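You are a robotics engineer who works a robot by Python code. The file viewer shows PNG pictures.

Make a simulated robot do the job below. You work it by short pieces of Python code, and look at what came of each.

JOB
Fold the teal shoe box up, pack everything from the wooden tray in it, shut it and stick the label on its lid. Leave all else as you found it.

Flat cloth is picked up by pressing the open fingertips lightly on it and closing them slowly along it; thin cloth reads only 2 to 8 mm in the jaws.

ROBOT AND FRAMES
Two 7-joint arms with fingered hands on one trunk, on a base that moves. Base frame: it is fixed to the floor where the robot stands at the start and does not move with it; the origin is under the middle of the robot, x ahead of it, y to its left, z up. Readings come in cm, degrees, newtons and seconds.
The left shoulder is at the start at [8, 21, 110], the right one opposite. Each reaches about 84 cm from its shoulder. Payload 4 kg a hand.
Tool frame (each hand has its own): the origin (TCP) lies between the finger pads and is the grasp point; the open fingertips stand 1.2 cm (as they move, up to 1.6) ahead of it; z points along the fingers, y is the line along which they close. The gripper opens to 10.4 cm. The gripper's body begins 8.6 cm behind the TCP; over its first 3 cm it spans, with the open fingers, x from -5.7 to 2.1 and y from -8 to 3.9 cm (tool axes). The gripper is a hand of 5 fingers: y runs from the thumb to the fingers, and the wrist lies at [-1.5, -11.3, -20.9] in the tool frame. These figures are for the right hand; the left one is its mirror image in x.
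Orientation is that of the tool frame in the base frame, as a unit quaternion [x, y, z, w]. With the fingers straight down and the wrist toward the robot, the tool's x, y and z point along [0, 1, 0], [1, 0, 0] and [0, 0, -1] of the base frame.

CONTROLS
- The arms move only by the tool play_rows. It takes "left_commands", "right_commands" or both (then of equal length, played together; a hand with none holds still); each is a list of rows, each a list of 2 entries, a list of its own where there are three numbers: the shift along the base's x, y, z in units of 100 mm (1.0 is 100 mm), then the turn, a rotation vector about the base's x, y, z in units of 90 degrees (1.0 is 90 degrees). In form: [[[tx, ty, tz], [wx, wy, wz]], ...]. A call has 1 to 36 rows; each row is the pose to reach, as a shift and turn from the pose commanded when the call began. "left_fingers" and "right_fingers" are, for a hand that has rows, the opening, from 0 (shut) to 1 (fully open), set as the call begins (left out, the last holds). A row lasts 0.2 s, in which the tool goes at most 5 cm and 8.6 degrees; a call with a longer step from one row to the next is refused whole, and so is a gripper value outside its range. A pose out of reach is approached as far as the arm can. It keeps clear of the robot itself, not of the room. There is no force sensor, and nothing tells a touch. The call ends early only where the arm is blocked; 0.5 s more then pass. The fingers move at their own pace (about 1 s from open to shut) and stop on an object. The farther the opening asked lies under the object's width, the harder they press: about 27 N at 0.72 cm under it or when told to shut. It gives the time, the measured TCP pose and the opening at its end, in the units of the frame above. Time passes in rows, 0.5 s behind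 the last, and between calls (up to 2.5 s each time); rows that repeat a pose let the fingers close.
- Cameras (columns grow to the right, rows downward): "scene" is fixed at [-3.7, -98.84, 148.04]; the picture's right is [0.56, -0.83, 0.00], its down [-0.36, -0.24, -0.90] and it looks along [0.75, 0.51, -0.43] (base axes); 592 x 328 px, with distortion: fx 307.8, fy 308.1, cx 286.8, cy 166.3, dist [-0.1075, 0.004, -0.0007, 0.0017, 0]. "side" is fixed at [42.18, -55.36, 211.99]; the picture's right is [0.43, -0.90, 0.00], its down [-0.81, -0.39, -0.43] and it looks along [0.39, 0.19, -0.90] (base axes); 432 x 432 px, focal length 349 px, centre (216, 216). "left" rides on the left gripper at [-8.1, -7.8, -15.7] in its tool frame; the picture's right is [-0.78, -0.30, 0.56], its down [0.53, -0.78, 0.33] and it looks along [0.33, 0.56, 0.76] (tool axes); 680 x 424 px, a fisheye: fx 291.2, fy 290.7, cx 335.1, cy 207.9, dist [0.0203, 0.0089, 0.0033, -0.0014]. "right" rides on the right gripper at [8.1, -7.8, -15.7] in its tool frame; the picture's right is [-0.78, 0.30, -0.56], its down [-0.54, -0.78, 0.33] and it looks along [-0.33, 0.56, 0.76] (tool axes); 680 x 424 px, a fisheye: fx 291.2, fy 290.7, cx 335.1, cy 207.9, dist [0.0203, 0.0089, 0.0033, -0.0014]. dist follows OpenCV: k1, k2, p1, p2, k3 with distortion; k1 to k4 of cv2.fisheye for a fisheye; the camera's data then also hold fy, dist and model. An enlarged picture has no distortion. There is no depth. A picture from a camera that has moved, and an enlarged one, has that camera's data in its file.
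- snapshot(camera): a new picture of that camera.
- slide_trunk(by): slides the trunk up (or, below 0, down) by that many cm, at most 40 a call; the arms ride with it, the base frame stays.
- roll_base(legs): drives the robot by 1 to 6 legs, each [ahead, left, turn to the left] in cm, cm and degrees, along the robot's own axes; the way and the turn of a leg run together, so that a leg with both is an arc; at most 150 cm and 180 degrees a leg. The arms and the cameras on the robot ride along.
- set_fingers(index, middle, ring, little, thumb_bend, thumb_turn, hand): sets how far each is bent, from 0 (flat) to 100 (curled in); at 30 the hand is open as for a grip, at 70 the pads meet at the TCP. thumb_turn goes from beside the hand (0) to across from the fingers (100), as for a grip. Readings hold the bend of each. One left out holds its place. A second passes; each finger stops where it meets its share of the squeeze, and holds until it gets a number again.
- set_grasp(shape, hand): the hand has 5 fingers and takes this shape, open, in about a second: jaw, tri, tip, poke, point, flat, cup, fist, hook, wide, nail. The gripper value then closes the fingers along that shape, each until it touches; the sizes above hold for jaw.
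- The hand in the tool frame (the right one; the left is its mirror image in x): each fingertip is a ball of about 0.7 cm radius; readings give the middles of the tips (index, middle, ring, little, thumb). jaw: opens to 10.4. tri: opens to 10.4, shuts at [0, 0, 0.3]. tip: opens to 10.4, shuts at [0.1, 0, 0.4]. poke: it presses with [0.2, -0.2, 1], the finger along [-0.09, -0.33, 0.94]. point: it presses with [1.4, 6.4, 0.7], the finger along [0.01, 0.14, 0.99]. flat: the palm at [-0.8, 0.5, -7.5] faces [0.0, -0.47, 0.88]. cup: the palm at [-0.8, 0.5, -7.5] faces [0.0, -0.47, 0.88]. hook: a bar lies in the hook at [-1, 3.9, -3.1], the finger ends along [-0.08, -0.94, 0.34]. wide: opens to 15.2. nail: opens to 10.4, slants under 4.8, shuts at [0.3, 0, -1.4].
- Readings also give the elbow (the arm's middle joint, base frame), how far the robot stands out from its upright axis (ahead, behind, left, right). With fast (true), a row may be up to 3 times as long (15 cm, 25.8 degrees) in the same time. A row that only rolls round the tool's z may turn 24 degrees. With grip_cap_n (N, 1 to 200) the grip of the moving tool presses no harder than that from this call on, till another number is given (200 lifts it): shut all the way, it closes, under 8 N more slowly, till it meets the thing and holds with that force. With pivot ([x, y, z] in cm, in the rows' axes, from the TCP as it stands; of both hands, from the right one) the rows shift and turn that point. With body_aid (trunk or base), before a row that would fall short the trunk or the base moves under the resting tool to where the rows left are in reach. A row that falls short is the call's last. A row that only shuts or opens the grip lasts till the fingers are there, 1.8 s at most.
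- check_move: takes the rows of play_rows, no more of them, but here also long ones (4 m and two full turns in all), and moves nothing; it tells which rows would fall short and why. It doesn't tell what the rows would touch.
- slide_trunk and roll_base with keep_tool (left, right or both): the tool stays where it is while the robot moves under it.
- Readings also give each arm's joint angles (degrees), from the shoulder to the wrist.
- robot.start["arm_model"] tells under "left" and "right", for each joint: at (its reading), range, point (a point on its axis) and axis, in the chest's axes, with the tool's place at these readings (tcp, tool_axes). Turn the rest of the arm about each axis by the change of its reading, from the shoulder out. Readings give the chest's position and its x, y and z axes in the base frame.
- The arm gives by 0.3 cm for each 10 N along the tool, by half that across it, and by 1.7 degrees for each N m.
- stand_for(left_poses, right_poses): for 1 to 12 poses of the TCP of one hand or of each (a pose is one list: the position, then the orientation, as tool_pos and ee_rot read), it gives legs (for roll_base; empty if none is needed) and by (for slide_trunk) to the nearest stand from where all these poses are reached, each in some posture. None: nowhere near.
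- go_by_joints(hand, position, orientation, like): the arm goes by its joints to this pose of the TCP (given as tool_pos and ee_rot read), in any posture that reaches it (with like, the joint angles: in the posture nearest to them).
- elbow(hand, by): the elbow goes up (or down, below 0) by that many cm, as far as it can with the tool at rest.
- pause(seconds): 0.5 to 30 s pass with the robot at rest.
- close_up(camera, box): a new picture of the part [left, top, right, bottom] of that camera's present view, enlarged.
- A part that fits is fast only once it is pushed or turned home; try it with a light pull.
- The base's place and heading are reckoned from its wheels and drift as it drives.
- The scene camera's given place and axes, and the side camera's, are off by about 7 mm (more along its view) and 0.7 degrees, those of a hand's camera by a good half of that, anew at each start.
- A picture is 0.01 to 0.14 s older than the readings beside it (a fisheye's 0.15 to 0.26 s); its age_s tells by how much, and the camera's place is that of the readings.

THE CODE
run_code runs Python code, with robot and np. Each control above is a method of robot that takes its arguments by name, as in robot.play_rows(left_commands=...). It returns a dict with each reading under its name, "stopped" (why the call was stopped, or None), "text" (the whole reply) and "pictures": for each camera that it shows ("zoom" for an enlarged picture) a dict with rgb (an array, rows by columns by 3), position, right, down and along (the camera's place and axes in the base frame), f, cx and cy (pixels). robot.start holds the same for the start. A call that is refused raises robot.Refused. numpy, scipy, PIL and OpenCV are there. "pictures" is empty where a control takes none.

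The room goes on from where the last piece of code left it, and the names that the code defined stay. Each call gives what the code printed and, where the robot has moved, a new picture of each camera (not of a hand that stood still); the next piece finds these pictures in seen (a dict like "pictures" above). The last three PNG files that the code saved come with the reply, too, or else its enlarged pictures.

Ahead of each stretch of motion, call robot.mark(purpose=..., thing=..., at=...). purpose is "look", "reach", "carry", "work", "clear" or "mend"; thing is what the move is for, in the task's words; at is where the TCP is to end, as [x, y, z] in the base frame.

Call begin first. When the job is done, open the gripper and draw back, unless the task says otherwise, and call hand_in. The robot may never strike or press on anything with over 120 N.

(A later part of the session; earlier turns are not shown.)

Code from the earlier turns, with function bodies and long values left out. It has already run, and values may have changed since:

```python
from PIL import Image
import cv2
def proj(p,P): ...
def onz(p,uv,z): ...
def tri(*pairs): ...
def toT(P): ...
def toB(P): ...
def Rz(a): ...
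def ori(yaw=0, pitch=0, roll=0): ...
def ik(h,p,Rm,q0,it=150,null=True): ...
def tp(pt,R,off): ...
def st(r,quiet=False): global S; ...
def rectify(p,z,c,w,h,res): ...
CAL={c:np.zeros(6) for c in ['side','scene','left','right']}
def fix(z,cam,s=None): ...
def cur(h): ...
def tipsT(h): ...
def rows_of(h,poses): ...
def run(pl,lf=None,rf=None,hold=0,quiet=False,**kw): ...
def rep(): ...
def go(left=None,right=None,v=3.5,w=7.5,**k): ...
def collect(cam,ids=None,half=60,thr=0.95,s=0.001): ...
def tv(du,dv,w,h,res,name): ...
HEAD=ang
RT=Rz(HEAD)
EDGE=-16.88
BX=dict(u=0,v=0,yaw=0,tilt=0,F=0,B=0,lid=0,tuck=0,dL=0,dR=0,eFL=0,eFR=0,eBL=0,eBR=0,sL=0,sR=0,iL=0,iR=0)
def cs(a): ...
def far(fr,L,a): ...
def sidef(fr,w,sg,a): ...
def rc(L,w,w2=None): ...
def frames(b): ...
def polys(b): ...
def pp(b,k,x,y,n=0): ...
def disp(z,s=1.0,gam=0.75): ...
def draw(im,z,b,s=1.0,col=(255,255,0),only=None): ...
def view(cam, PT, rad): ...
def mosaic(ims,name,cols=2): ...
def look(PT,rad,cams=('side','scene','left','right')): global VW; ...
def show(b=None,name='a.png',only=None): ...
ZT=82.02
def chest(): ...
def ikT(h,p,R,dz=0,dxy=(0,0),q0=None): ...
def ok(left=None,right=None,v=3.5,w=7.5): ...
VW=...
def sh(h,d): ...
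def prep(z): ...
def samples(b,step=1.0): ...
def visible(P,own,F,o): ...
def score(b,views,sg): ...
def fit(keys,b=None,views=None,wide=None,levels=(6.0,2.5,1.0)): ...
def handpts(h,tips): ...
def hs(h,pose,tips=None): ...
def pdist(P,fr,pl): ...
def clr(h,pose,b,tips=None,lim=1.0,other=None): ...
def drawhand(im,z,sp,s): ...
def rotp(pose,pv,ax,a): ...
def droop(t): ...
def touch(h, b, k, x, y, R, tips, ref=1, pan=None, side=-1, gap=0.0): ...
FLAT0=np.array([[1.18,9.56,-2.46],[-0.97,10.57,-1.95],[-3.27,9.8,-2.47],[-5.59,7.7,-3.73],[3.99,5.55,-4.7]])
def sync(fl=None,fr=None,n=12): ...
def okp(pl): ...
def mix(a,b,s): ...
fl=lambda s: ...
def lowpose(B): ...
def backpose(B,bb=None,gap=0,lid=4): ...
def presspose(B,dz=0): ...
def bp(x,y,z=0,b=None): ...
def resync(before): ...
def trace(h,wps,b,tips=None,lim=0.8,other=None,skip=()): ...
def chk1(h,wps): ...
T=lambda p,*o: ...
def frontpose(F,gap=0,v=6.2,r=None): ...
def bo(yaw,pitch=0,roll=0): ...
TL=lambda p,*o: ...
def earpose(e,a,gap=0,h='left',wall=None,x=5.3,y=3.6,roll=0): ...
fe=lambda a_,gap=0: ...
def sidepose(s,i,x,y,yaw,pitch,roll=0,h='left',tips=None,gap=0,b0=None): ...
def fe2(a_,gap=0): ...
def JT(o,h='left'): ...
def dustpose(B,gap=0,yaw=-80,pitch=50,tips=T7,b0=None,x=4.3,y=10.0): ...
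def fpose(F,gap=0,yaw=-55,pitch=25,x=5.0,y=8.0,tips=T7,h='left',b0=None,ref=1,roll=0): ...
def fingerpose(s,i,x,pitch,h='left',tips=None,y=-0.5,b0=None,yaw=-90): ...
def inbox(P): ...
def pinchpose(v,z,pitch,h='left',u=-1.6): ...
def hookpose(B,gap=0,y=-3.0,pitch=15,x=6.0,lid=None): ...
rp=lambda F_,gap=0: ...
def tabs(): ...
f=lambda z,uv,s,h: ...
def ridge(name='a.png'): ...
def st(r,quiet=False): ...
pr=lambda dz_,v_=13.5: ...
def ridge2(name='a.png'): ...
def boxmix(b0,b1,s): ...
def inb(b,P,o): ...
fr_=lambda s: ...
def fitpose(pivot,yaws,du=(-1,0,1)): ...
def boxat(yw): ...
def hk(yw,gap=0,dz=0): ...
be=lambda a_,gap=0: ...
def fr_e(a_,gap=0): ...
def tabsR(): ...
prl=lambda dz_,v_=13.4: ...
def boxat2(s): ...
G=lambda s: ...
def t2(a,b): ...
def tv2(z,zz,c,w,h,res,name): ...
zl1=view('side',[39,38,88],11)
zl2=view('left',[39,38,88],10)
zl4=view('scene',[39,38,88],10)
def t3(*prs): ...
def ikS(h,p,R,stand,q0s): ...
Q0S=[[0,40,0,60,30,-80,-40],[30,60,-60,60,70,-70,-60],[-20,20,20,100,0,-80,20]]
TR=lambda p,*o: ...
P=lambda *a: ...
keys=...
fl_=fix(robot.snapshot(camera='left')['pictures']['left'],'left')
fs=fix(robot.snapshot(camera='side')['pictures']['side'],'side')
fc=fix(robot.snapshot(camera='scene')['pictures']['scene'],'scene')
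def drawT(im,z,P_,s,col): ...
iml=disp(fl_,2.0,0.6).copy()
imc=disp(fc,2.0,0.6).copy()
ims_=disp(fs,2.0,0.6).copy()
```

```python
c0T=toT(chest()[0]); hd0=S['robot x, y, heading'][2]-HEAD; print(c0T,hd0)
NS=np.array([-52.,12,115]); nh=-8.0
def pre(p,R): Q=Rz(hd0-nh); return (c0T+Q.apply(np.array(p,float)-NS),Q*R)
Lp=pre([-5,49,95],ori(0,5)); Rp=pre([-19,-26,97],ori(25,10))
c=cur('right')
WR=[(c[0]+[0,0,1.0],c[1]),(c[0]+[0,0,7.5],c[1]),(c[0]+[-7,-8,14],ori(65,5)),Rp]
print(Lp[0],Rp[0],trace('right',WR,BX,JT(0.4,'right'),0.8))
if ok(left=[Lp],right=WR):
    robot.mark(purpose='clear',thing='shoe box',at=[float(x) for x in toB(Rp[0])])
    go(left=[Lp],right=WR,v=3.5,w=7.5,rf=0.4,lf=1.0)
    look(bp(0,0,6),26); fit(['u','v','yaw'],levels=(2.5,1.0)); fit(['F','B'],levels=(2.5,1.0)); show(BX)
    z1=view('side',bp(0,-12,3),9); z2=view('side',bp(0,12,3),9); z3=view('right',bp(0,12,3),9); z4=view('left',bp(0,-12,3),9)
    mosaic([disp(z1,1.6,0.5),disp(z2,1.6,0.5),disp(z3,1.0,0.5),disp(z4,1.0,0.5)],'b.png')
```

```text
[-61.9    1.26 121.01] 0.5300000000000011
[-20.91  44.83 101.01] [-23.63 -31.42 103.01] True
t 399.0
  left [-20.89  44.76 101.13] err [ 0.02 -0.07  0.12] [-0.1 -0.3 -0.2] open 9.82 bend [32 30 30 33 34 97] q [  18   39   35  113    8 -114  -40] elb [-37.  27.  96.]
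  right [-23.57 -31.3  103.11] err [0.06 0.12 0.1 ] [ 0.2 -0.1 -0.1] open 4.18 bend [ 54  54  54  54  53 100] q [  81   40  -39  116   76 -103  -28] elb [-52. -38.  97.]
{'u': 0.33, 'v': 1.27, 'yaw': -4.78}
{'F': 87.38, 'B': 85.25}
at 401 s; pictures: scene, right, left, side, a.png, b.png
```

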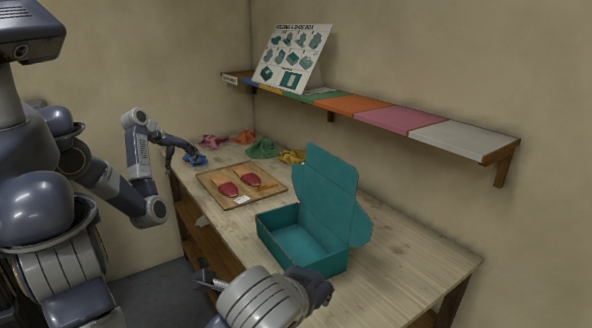

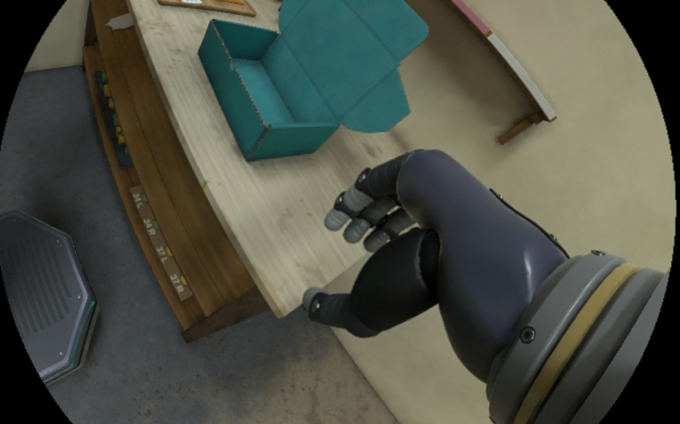

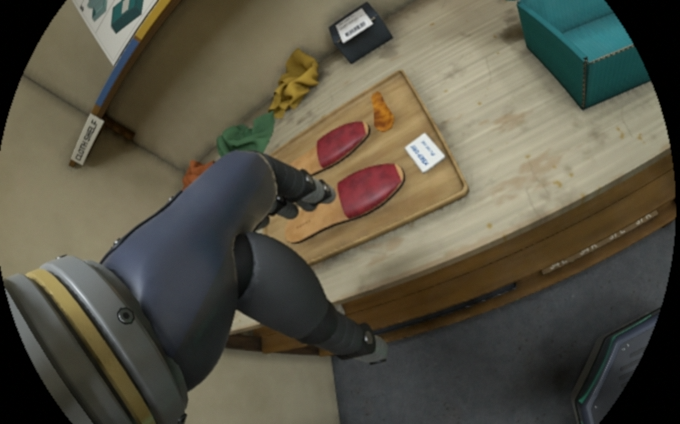

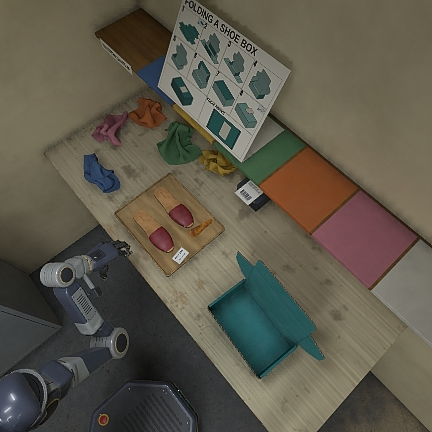

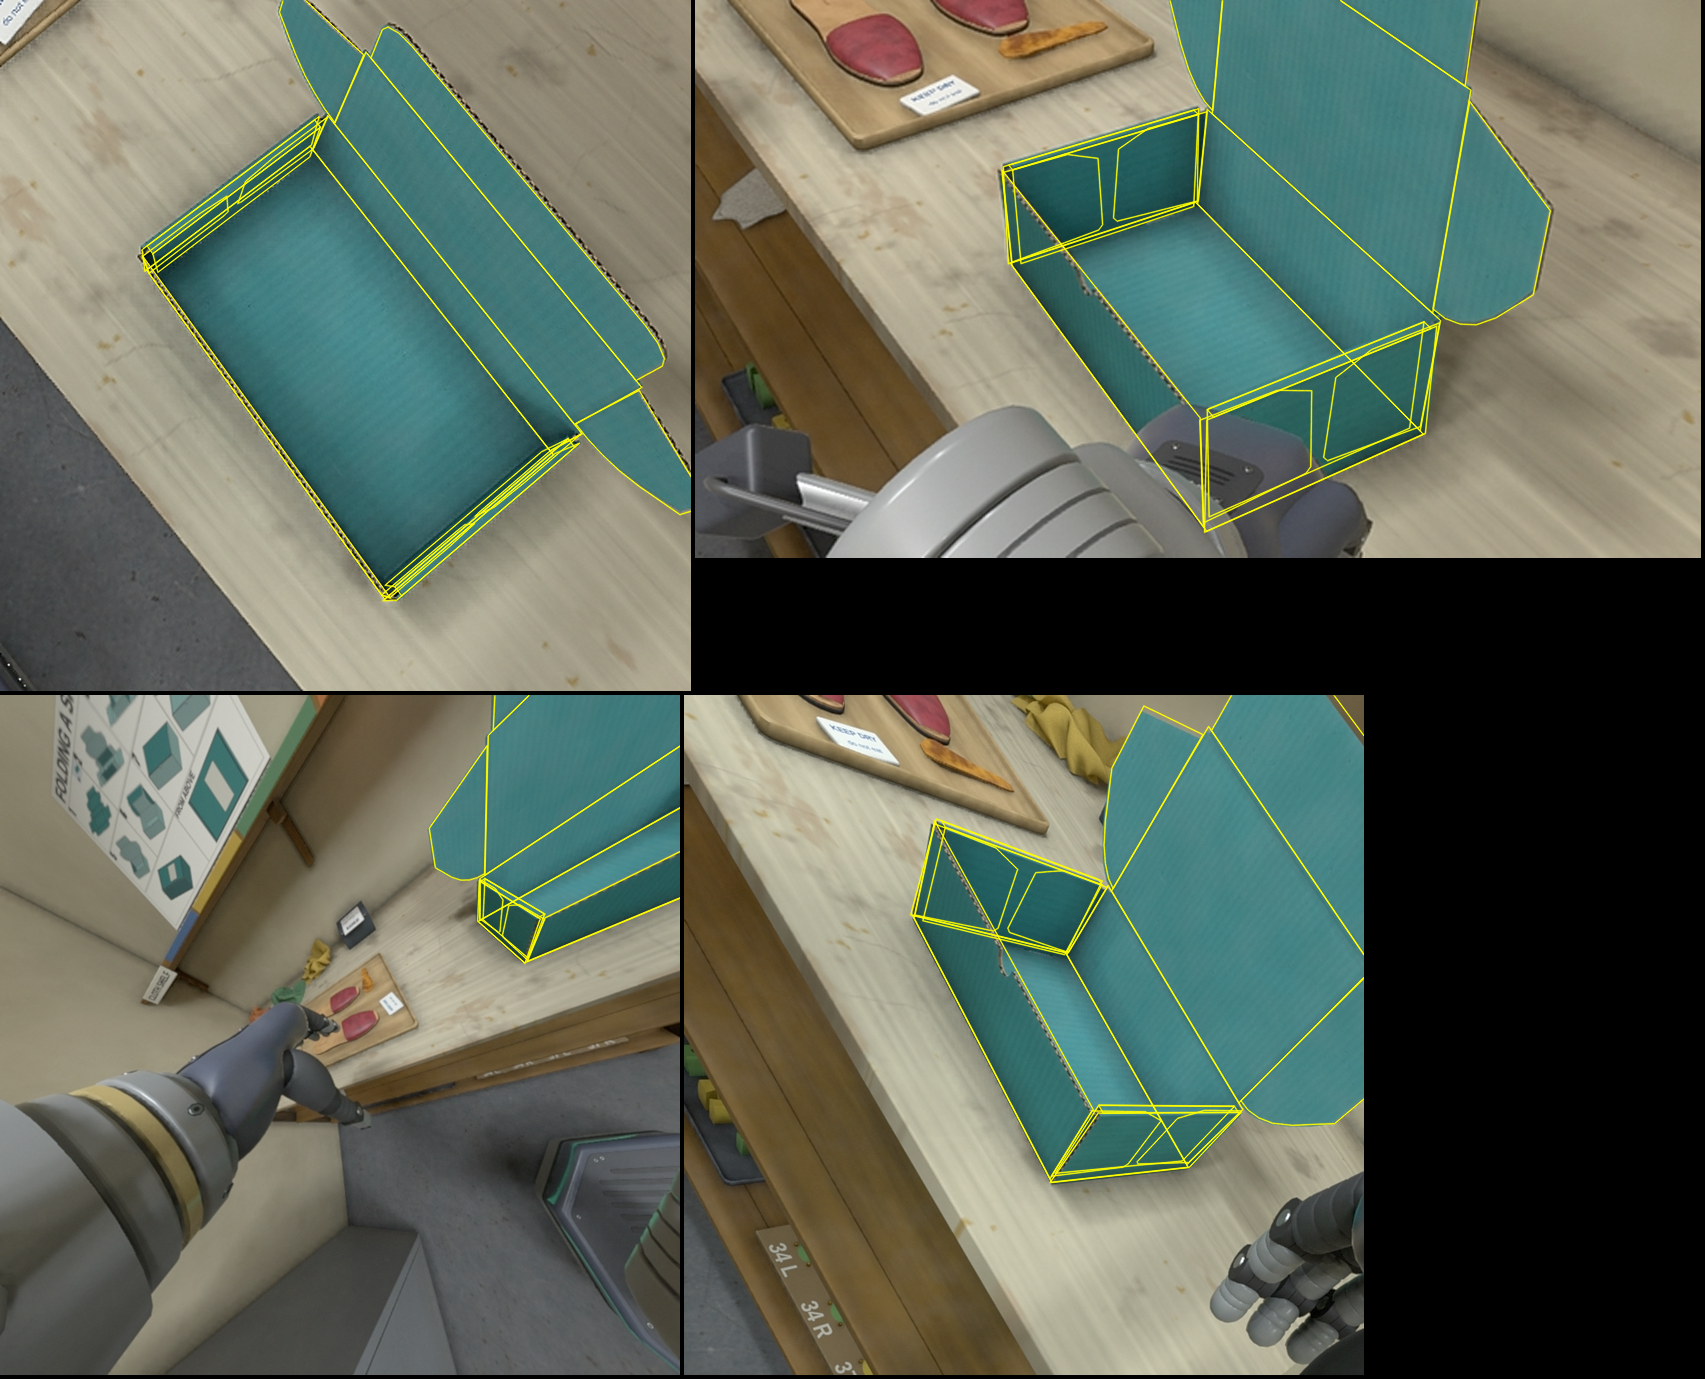

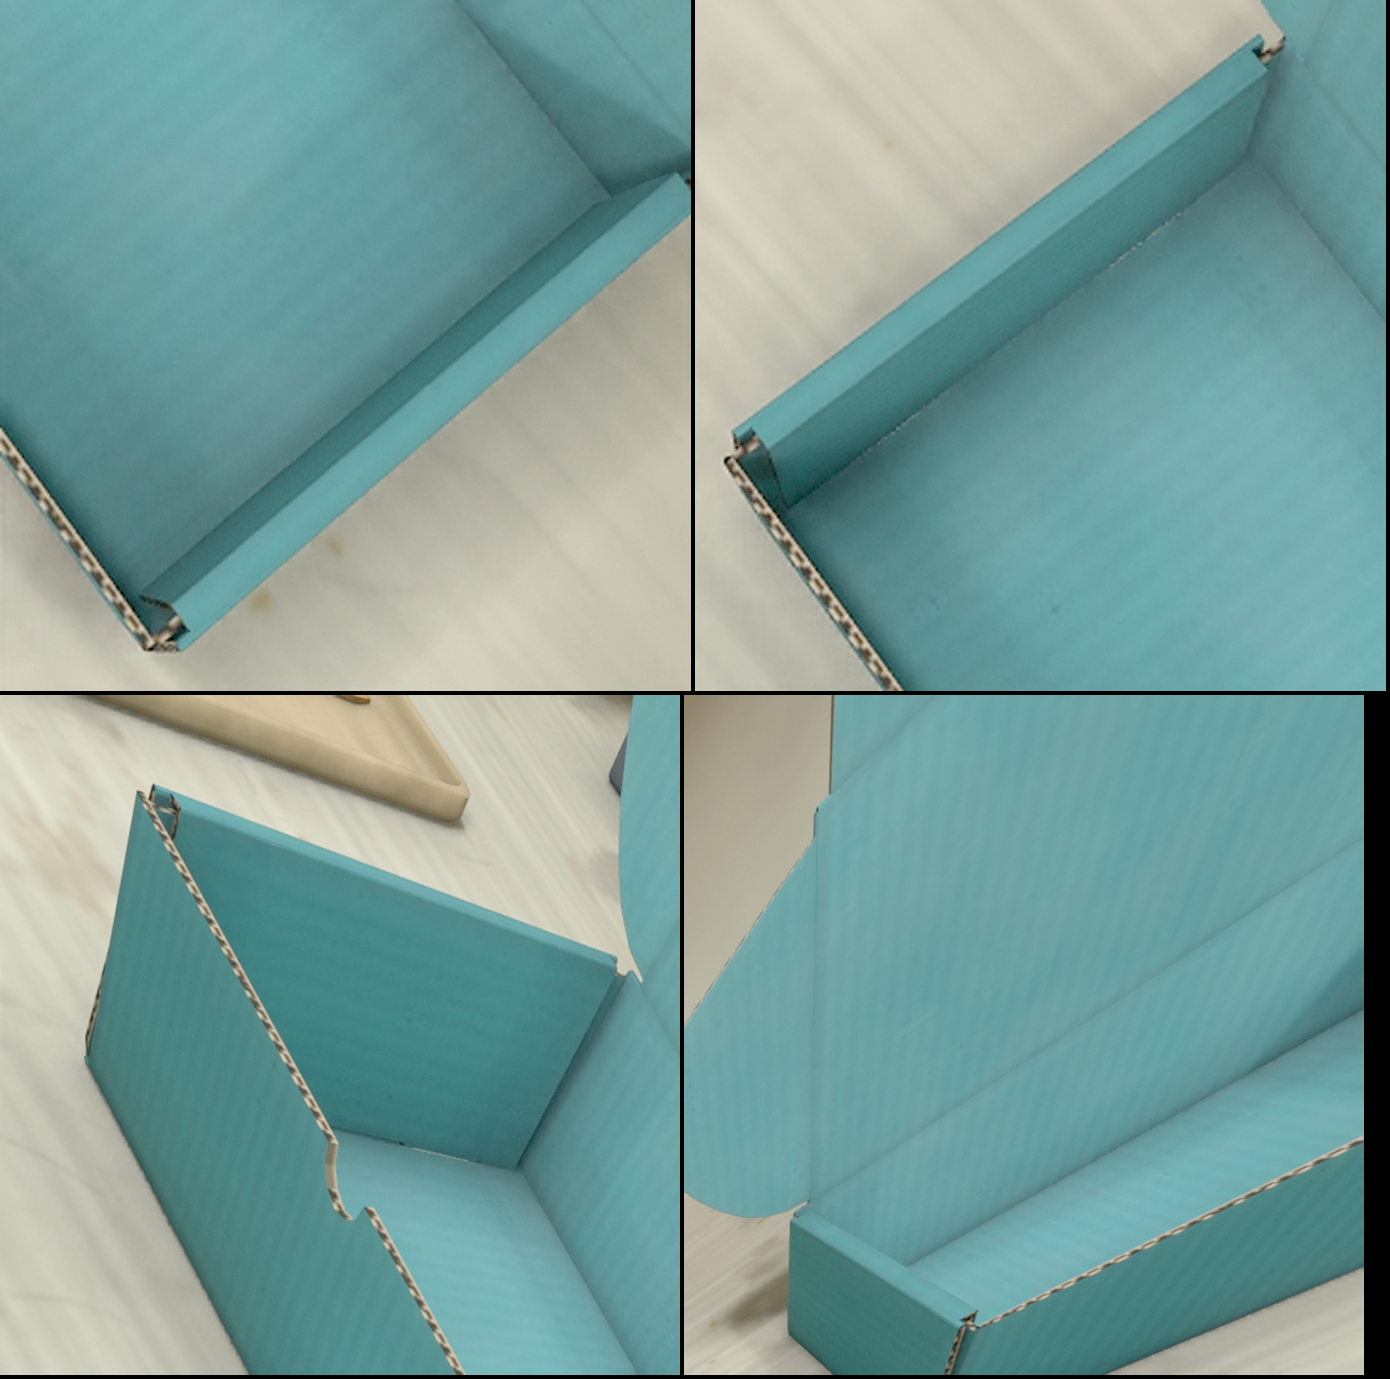

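```python
rep()
```

```text
t 399.0
  left [-20.89  44.76 101.13] err [ 0.02 -0.07  0.12] [-0.1 -0.3 -0.2] open 9.82 bend [32 30 30 33 34 97] q [  18   39   35  113    8 -114  -40] elb [-37.  27.  96.]
  right [-23.57 -31.3  103.11] err [0.06 0.12 0.1 ] [ 0.2 -0.1 -0.1] open 4.18 bend [ 54  54  54  54  53 100] q [  81   40  -39  116   76 -103  -28] elb [-52. -38.  97.]
at 401 s; pictures: none, as the robot has not moved
```

```python
a=robot.snapshot(camera='scene')['pictures']['scene']; b=robot.snapshot(camera='side')['pictures']['side']
mosaic([disp(a,1.6),disp(b,1.6)],'a.png')
print({k:v for k,v in S.items() if 'stands' in k or 'chest' in k or 'base' in k or 'robot' in k or 'trunk' in k})
print(globals().get('NS'),globals().get('nh'),globals().get('hd0'),globals().get('c0T'))
```

```text
{'trunk travel left (down, up)': [-58.6, 25.4], 'robot x, y, heading': [3.77, -34.91, -22.0], 'stands out': [49.0, 27.0, 49.4, 47.3], 'chest position': [4.13, -34.81, 121.14], 'chest axes': [[0.9269, -0.3754, -0.0018], [0.3754, 0.9269, 0.0002], [0.0016, -0.0009, 1.0]]}
[-52.  12. 115.] -8.0 0.5300000000000011 [-61.9    1.26 121.01]
at 403 s; pictures: a.png
```

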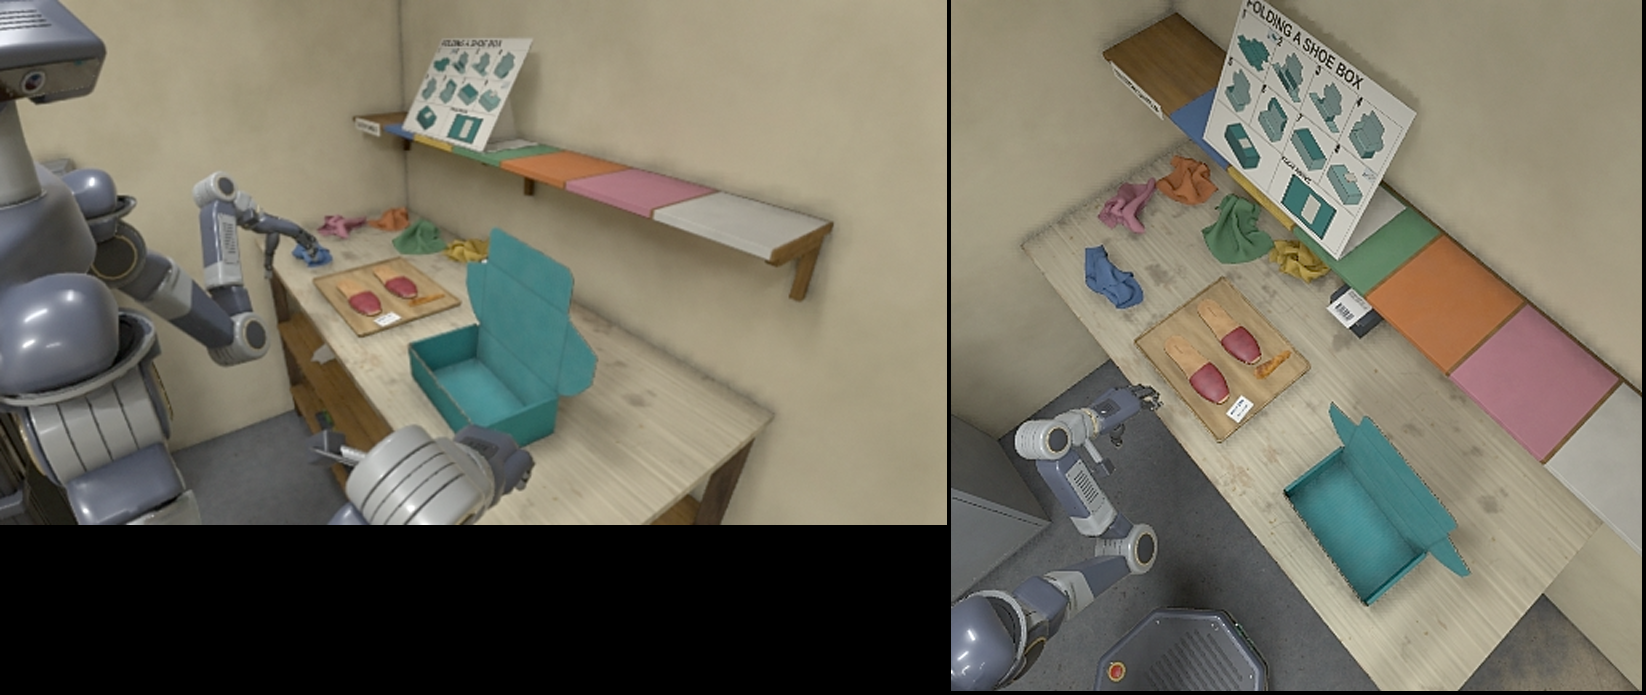

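```python
z=robot.close_up(camera='side',box=[150,0,300,170])['pictures']['zoom']
print(z['rgb'].shape)
z1=robot.close_up(camera='side',box=[160,70,240,150])['pictures']['zoom']
z2=robot.close_up(camera='side',box=[205,55,295,145])['pictures']['zoom']
mosaic([disp(z1,2.0,0.9),disp(z2,2.0,0.9)],'a.png')
```

```text
(432, 432, 3)
at 405 s; pictures: a.png
```

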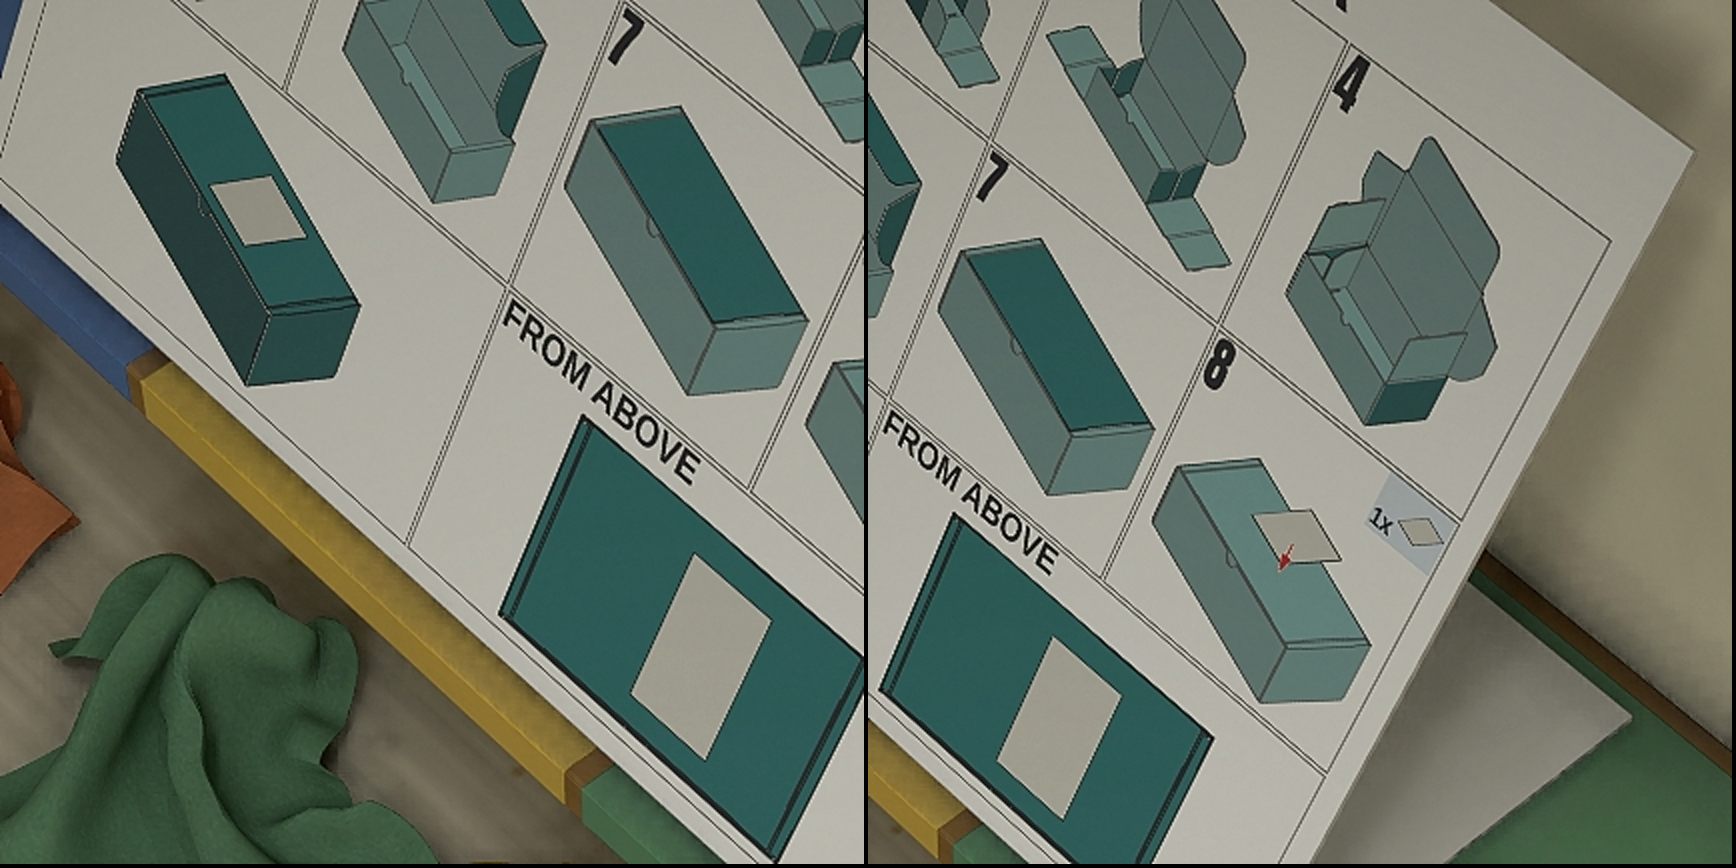

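```python
d=Rz(-hd0).apply([NS[0]-c0T[0],NS[1]-c0T[1],0]); th=nh-hd0
leg=Rz(-th/2).apply(d)
print(leg,th)
robot.mark(purpose='reach',thing='near slipper in the wooden tray',at=[float(x) for x in toB([-5,49,95])])
bf=chest()
st(robot.roll_base(legs=[[float(leg[0]),float(leg[1]),float(th)]]))
st(robot.slide_trunk(by=-6))
resync(bf); rep(); print(toT(S['chest position']),S['robot x, y, heading'])
```

```text
[ 9.18 11.36  0.  ] -8.530000000000001
t 407.4 stopped: None
  left T [ -5.13  48.8  100.98] open 9.82 jaw q [  18   39   35  113    8 -114  -40] elb [-24.  34.  97.]
  right T [-18.99 -25.91 103.03] open 4.18 jaw q [  81   40  -39  116   75 -103  -28] elb [-49. -28.  97.]
t 408.7 stopped: None
  left T [-5.01 48.83 95.11] open 9.82 jaw q [  18   39   35  113    8 -114  -40] elb [-24.  34.  91.]
  right T [-18.91 -25.85  97.24] open 4.18 jaw q [  81   41  -39  116   75 -103  -28] elb [-49. -28.  91.]
t 408.7
  left [-5.01 48.83 95.11] err [-0.06 -0.08  0.15] [-0.2 -0.3 -0.2] open 9.82 bend [32 30 30 33 34 97] q [  18   39   35  113    8 -114  -40] elb [-24.  34.  91.]
  right [-18.91 -25.85  97.24] err [0.16 0.21 0.28] [-0.  -0.1 -0. ] open 4.18 bend [ 54  54  54  54  53 100] q [  81   41  -39  116   75 -103  -28] elb [-49. -28.  91.]
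[-52.1   12.12 115.09] [16.86, -28.26, -30.7]
at 409 s; pictures: scene, right, left, side
```

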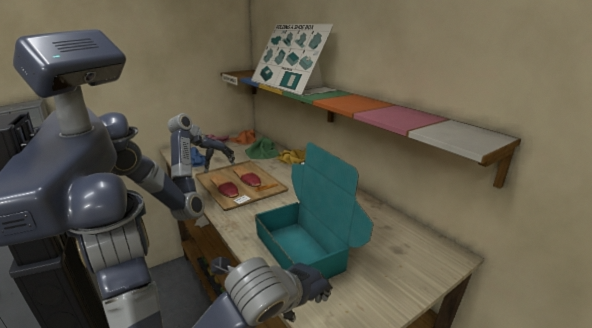

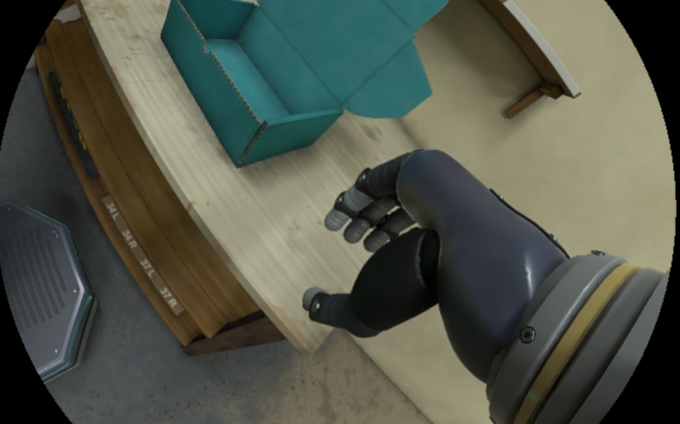

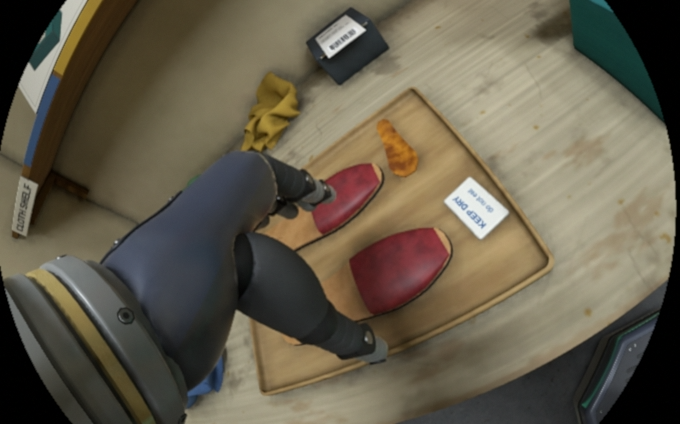

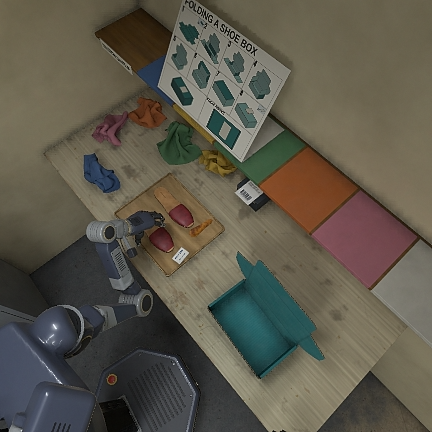

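```python
zl=view('left',[4,48,82.5],22); zs=view('side',[4,48,82.5],22)
a=tv2(zl,82.9,(4,48),36,36,22,None); b=tv2(zs,82.9,(4,48),36,36,22,None)
mosaic([a,b],'a.png')
look(bp(0,0,5),20); 
for c in VW:
    b_=dict(BX); print(c,end=' '); fit(['u','v','yaw'],b=b_,views=[VW[c]],levels=(2.5,1.0))
show(BX,'b.png')
```

```text
side {'u': 0.42, 'v': 1.53, 'yaw': -5.17}
scene {'u': 0.38, 'v': 1.29, 'yaw': -4.82}
left {'u': 0.66, 'v': 1.48, 'yaw': -4.82}
right {'u': 0.45, 'v': 1.45, 'yaw': -5.08}
at 412 s; pictures: a.png, b.png
```

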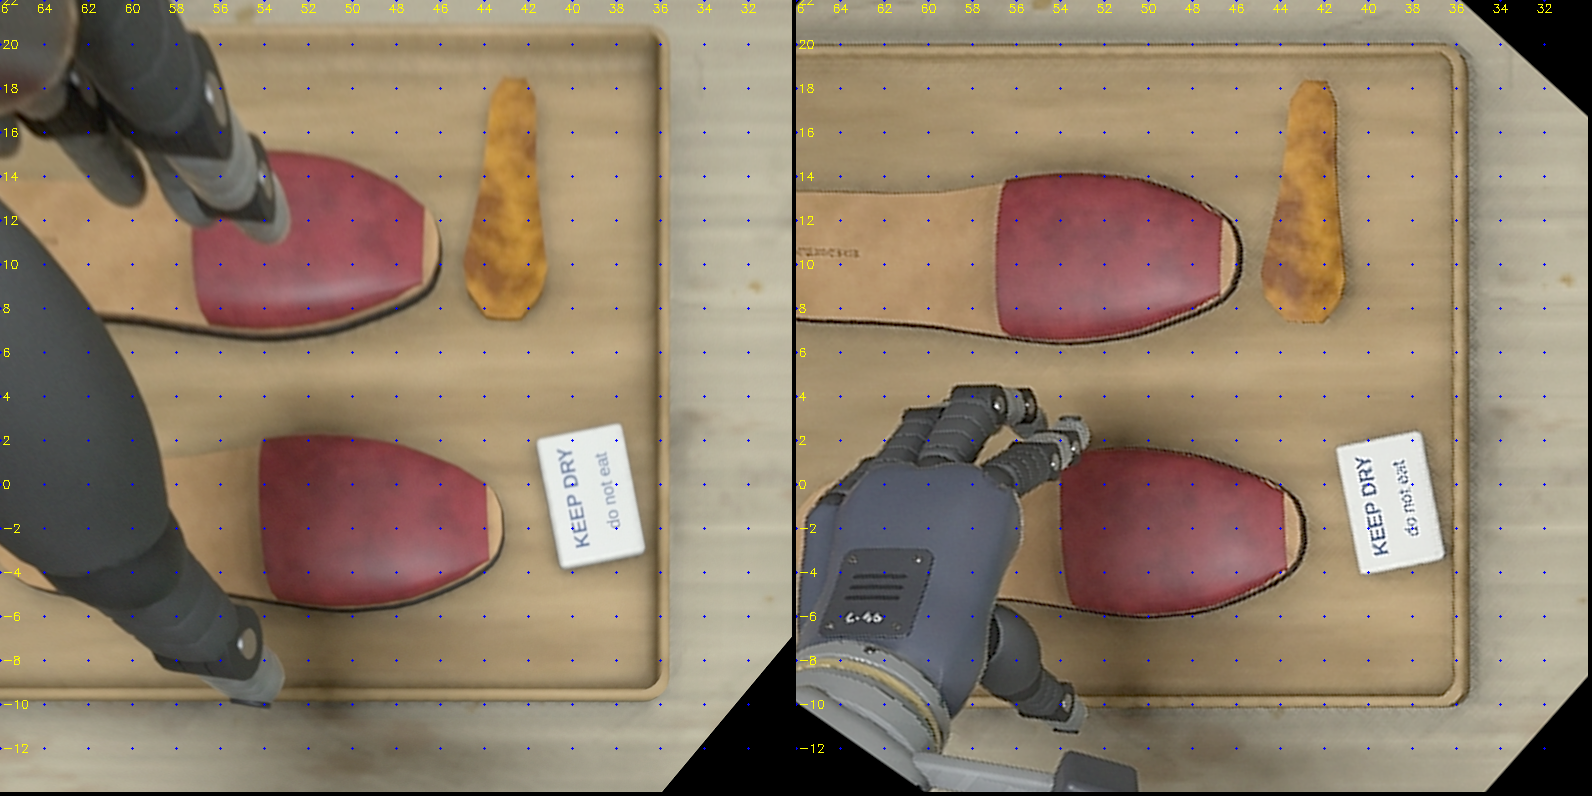

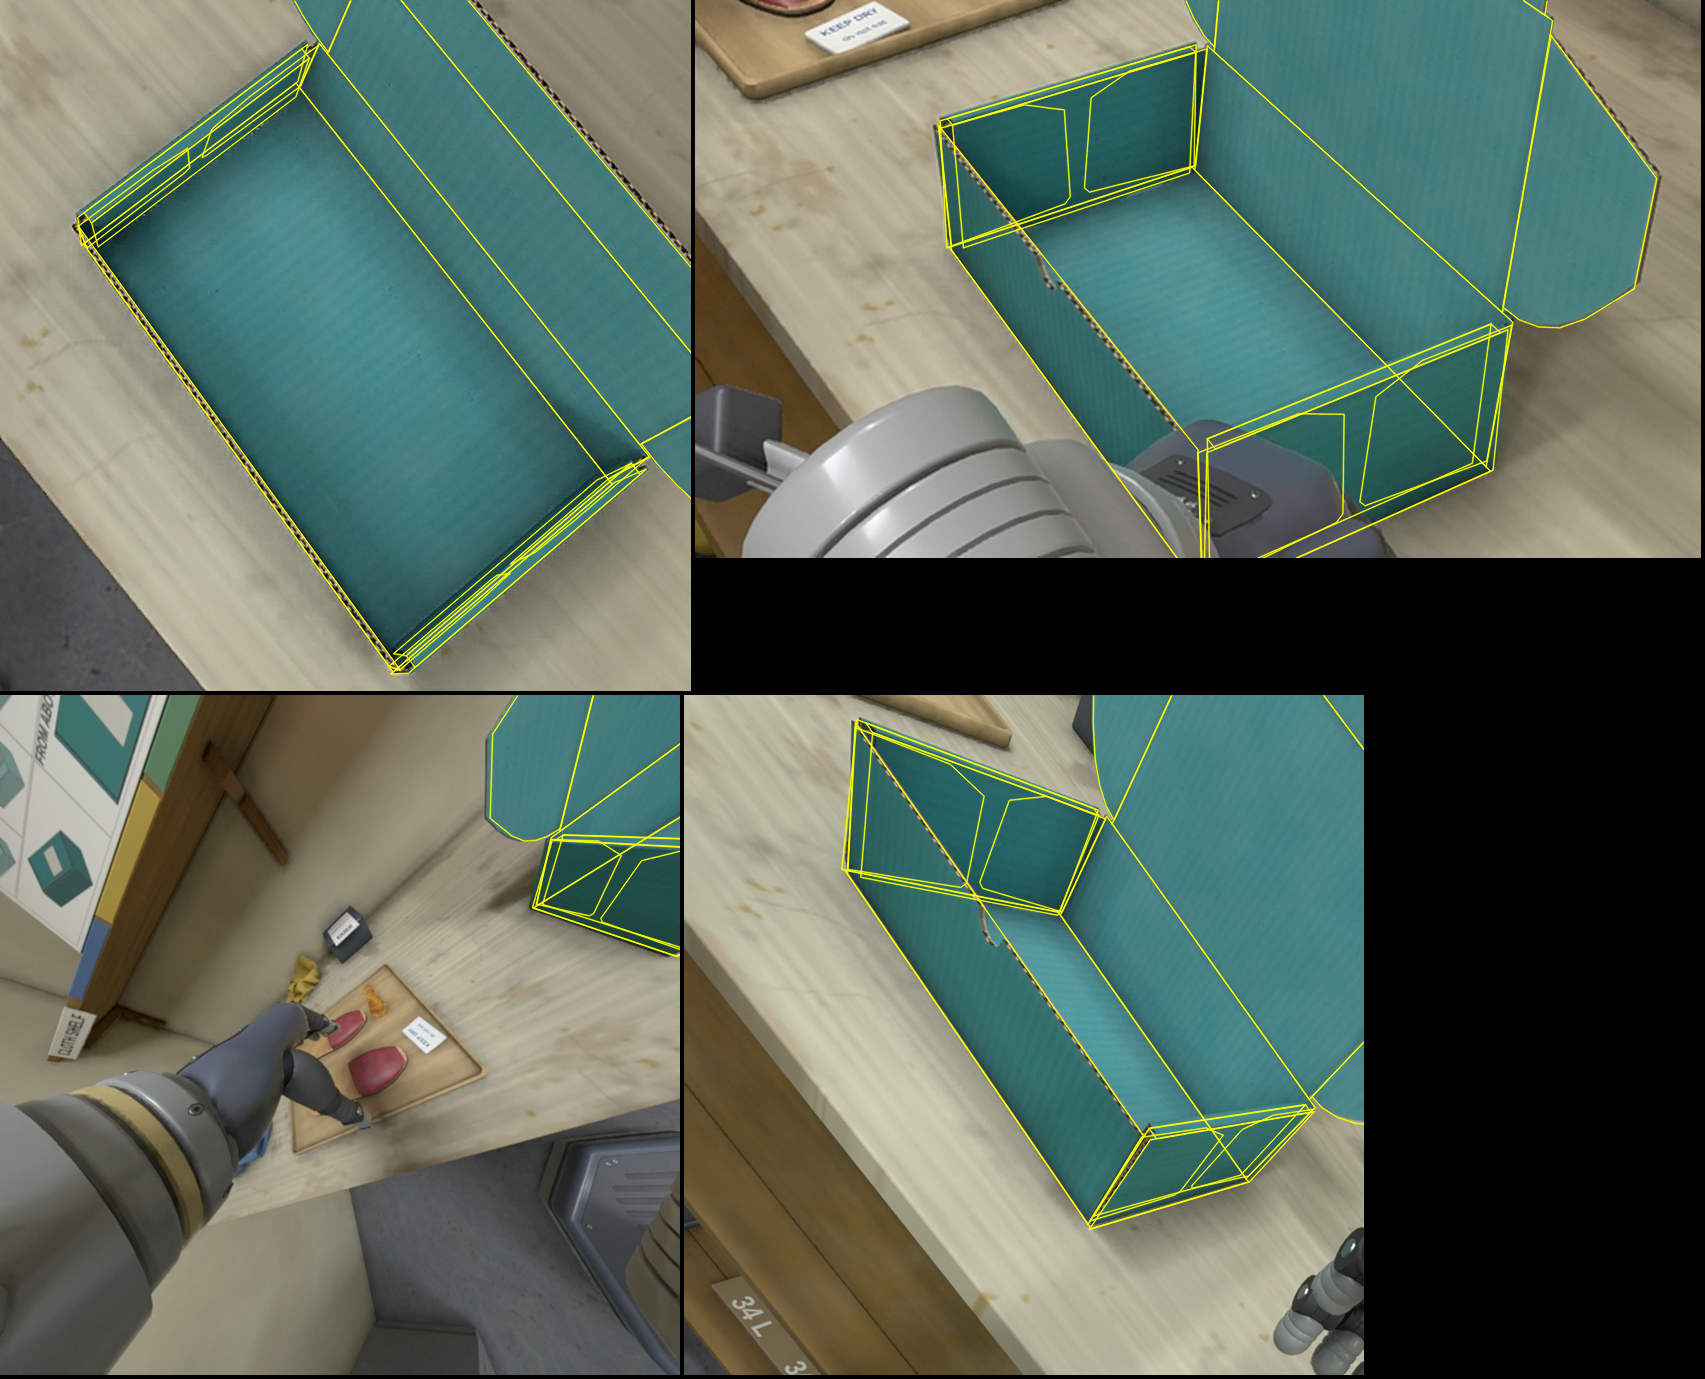

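```python
BX.update(u=0.5,v=1.42,yaw=-4.9)
def gray(z,zz,c,w,h,res=20):
    im,m=rectify(z,zz,c,w,h,res); g=cv2.cvtColor(im.astype(np.uint8),cv2.COLOR_RGB2GRAY).astype(np.float32)
    return cv2.GaussianBlur(g,(0,0),2)-cv2.GaussianBlur(g,(0,0),10)
def shift(za,zb,zz,c,w,h,res=20,m=1.2):
    A=gray(za,zz,c,w+2*m,h+2*m,res); B=gray(zb,zz,c,w,h,res); r=cv2.matchTemplate(A,B,cv2.TM_CCOEFF_NORMED); i,j=np.unravel_index(r.argmax(),r.shape)
    return round(-(i-m*res)/res,2),round(-(j-m*res)/res,2),round(float(r.max()),2)
for nm,c,w,h,zz in [('table1',(-11,28),8,8,ZT),('table2',(8,31),6,8,ZT),('table3',(24,40),8,5,ZT),('table4',(-13.5,42),10,4,ZT),('sachet',(-0.8,38.8),3,4.5,82.9),('horn',(13,42.6),5,12,82.9),('toe near',(-2.2,43.8),3,5,83.3),('toe far',(10.2,46.6),3,5,83.3),('vamp edge',(-2.2,53.8),2,3,85.7)]:
    P=[c[0],c[1],zz]; a=view('left',P,8); b=view('side',P,8)
    print(nm,zz,shift(a,b,zz,c,w,h),'dir',(np.array(P)-toT(a['position']))[:2]/(toT(a['position'])[2]-zz),(np.array(P)-toT(b['position']))[:2]/(toT(b['position'])[2]-zz))
print(JT(0.75),JT(1.0))
print(np.degrees((cur('left')[1]*ori(0,0).inv()).as_rotvec()))
```

```text
table1 82.02 (np.float64(0.3), np.float64(0.3), 0.78) dir [ 0.1  -0.48] [0.06 0.24]
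table2 82.02 (np.float64(0.25), np.float64(0.2), 0.93) dir [ 0.79 -0.37] [0.21 0.26]
table3 82.02 (np.float64(0.25), np.float64(0.15), 0.79) dir [ 1.36 -0.05] [0.33 0.33]
table4 82.02 (np.float64(0.3), np.float64(0.4), 0.88) dir [0.01 0.03] [0.04 0.35]
sachet 82.9 (np.float64(0.35), np.float64(0.15), 0.91) dir [ 0.48 -0.09] [0.14 0.33]
horn 82.9 (np.float64(0.15), np.float64(0.25), 0.77) dir [1.   0.05] [0.25 0.36]
toe near 83.3 (np.float64(0.2), np.float64(0.3), 0.86) dir [0.44 0.1 ] [0.13 0.37]
toe far 83.3 (np.float64(-0.0), np.float64(0.25), 0.82) dir [0.91 0.2 ] [0.23 0.39]
vamp edge 85.7 (np.float64(0.85), np.float64(-0.45), 0.53) dir [0.48 0.52] [0.13 0.45]
[[-0.62  4.54  0.31]
 [ 1.08  4.64  0.42]
 [ 2.75  4.69 -0.02]
 [ 4.22  4.68 -1.54]
 [-0.   -4.64  0.21]] [[-0.63  5.82  0.25]
 [ 1.05  5.88  0.45]
 [ 2.78  5.92 -0.05]
 [ 4.24  5.69 -1.91]
 [ 0.   -5.92  0.18]]
[-0.   -5.   -0.09]
at 415 s; pictures: 1146_zoom.png, 1148_zoom.png, 1150_zoom.png
```

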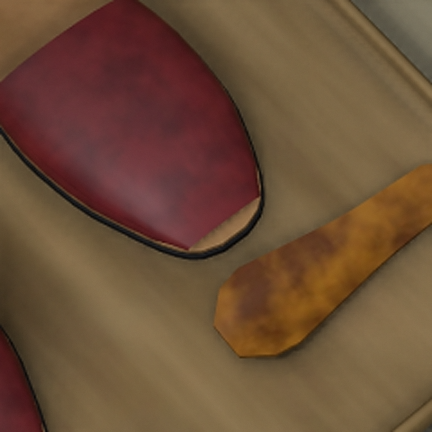

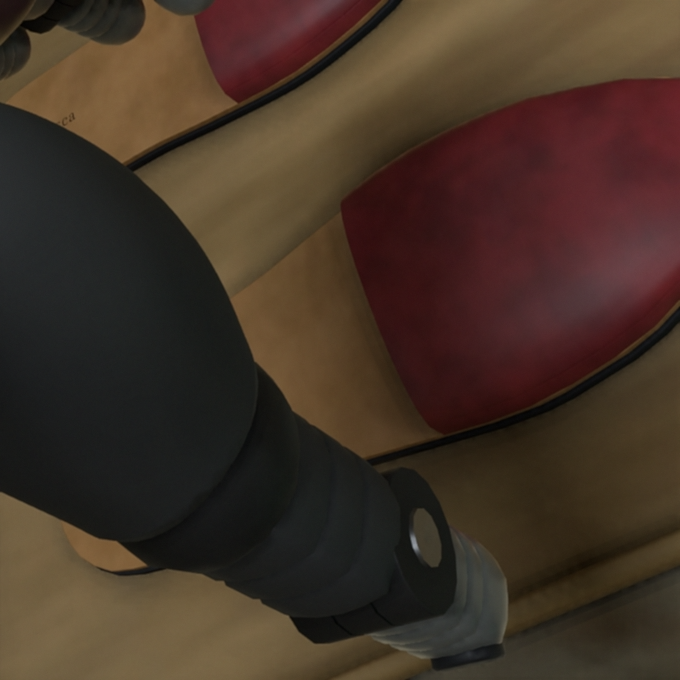

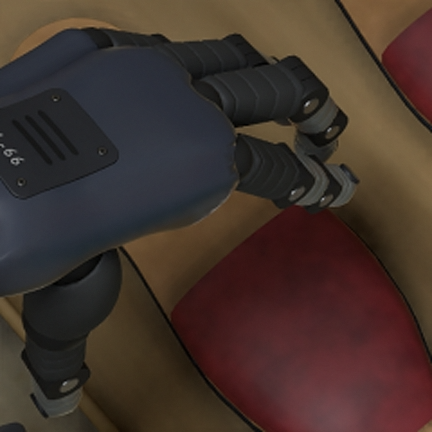

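```python
dd=RT.apply([0.27,0.25,0]); CAL['side'][:3]+=dd; CAL['scene'][:3]+=dd
G1=(np.array([-1.95,51.5,83.35]),ori(0,0))
wp=[(G1[0]+[0,0,5.5],G1[1]),G1]
print(ok(left=wp)); print(ikT('left',*G1)[:3])
robot.mark(purpose='reach',thing='near slipper in the wooden tray',at=[float(x) for x in toB(G1[0])])
go(left=wp,v=2.5,lf=0.92)
print(tipsT('left'))
go(left=[G1],lf=0.0,grip_cap_n=12,hold=2)
print(tipsT('left'))
```

```text
True
(array([ 29.48,  25.5 ,  19.81,  97.18,  15.08, -92.39, -37.  ]), np.float64(2.58641459868177e-14), np.float64(22.60835450868312))
t 418.9
  left [-1.92 51.39 83.64] err [ 0.03 -0.11  0.29] [ 0.2 -1.  -0.3] open 9.52 bend [32 34 33 35 34 97] q [ 18  28  36  98  10 -93 -44] elb [-29.  33.  88.]
  right [-19.16 -26.05  97.07] err [-0.09  0.    0.11] [-0.  -0.1 -0. ] open 4.18 bend [ 54  54  54  54  53 100] q [  81   40  -39  116   75 -103  -28] elb [-49. -28.  91.]
[[ 3.56 50.71 83.32]
 [ 3.46 52.54 83.26]
 [ 3.7  54.06 83.66]
 [ 3.22 55.69 85.34]
 [-7.52 51.41 83.26]]
t 420.0
  left [-1.88 51.42 83.71] err [ 0.07 -0.08  0.36] [ 0.2 -0.7 -0.3] open 7.58 bend [42 39 42 52 42 99] q [ 18  28  36  97  10 -94 -43] elb [-29.  33.  88.]
  right [-19.12 -26.07  97.05] err [-0.05 -0.01  0.09] [-0.  -0.1 -0. ] open 4.18 bend [ 54  54  54  54  53 100] q [  81   40  -39  116   75 -103  -28] elb [-49. -28.  91.]
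[[ 2.48 50.8  83.3 ]
 [ 2.86 52.54 83.35]
 [ 2.54 54.09 83.65]
 [ 1.44 55.55 84.97]
 [-6.4  51.5  83.39]]
at 420 s; pictures: scene, left, side
```

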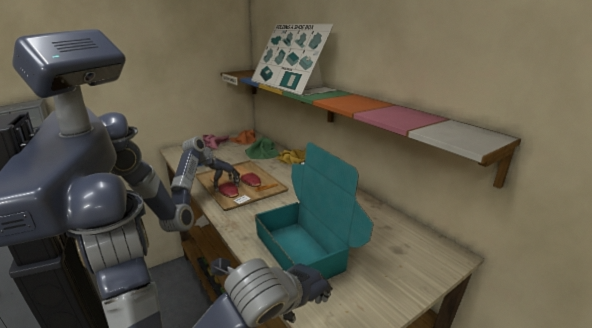

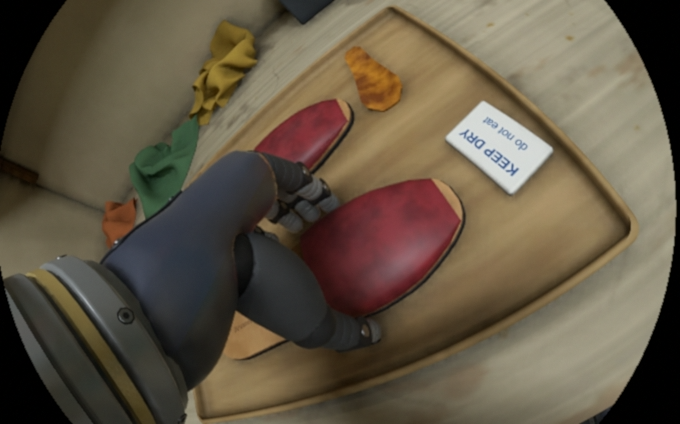

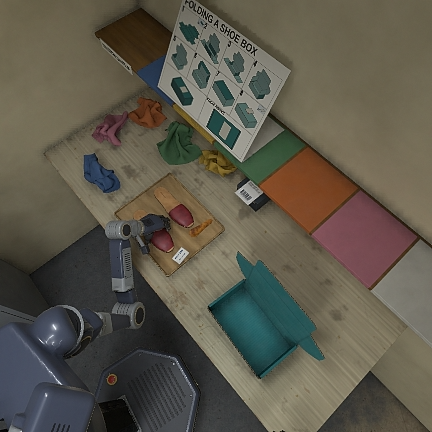

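```python
tips=np.array(S['left_fingertips']); print(tips)
for pit in(20,25,30,35):
    R=bo(0,pit); Rl=ori(0,pit)
    ne=Rl.apply([0,-3.75,1.2]); th=Rl.apply(tips[4])
    for un in(-0.3,0.1):
        P=(bp(un-ne[0],-3.05,0.2+0.9-th[2]),R)
        print(pit,un,inbox(P[0]).round(2),'|',clr('left',P,BX,tips,1.2),'|',clr('left',P,BX,JT(0.85),1.2),ikT('left',*P)[2].round(0))
```

```text
[[-0.6   4.36  0.46]
 [ 1.14  4.73  0.42]
 [ 2.69  4.4   0.12]
 [ 4.15  3.31 -1.2 ]
 [ 0.05 -4.53  0.26]]
20 -0.3 [ 2.81 -3.05  2.89] | base:thT 0.1i, B:midD -0.1i, lid:midP 0.1i, table:thT 0.3 | base:thT -0.1i, B:midT -0.4i, lid:midP -0.0i, table:thT 0.1 49.0
20 0.1 [ 3.21 -3.05  2.89] | base:thT 0.1i, B:midD -0.5i, lid:midP -0.3i, table:thT 0.3 | base:thT -0.1i, B:midT -0.8i, lid:midP -0.4i, table:thT 0.1 49.0
25 -0.3 [ 2.59 -3.05  3.25] | base:thT 0.1i, B:midT 0.4i, lid:midP 0.8i, table:thT 0.3 | base:thT -0.2i, B:midT 0.0i, lid:midD 0.7i, table:thT 0.0 52.0
25 0.1 [ 2.99 -3.05  3.25] | base:thT 0.1i, B:midT 0.0i, lid:midP 0.4i, table:thT 0.3 | base:thT -0.2i, B:midT -0.4i, lid:midD 0.3i, table:thT 0.0 52.0
30 -0.3 [ 2.35 -3.05  3.59] | base:thT 0.1i, F:palm 1.0i, B:midT 0.9i, table:thT 0.2 | base:thT -0.2i, F:palm 1.0i, B:midT 0.5i, lid:midD 1.2i, table:thT -0.0 54.0
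30 0.1 [ 2.75 -3.05  3.59] | base:thT 0.1i, F:palm 1.1i, B:midT 0.5i, lid:midD 1.0i, table:thT 0.2 | base:thT -0.2i, F:palm 1.1i, B:midT 0.1i, lid:midD 0.8i, table:thT -0.0 55.0
35 -0.3 [ 2.08 -3.05  3.91] | base:thT 0.1i, F:palm 0.4o, table:thT 0.3 | base:thT -0.3i, F:palm 0.4o, B:midT 1.1i, table:thT -0.1 57.0
35 0.1 [ 2.48 -3.05  3.91] | base:thT 0.1i, F:palm 0.4i, B:midT 1.0i, table:thT 0.3 | base:thT -0.3i, F:palm 0.4i, B:midT 0.7i, table:thT -0.1 57.0
at 420 s; pictures: none, as the robot has not moved
```

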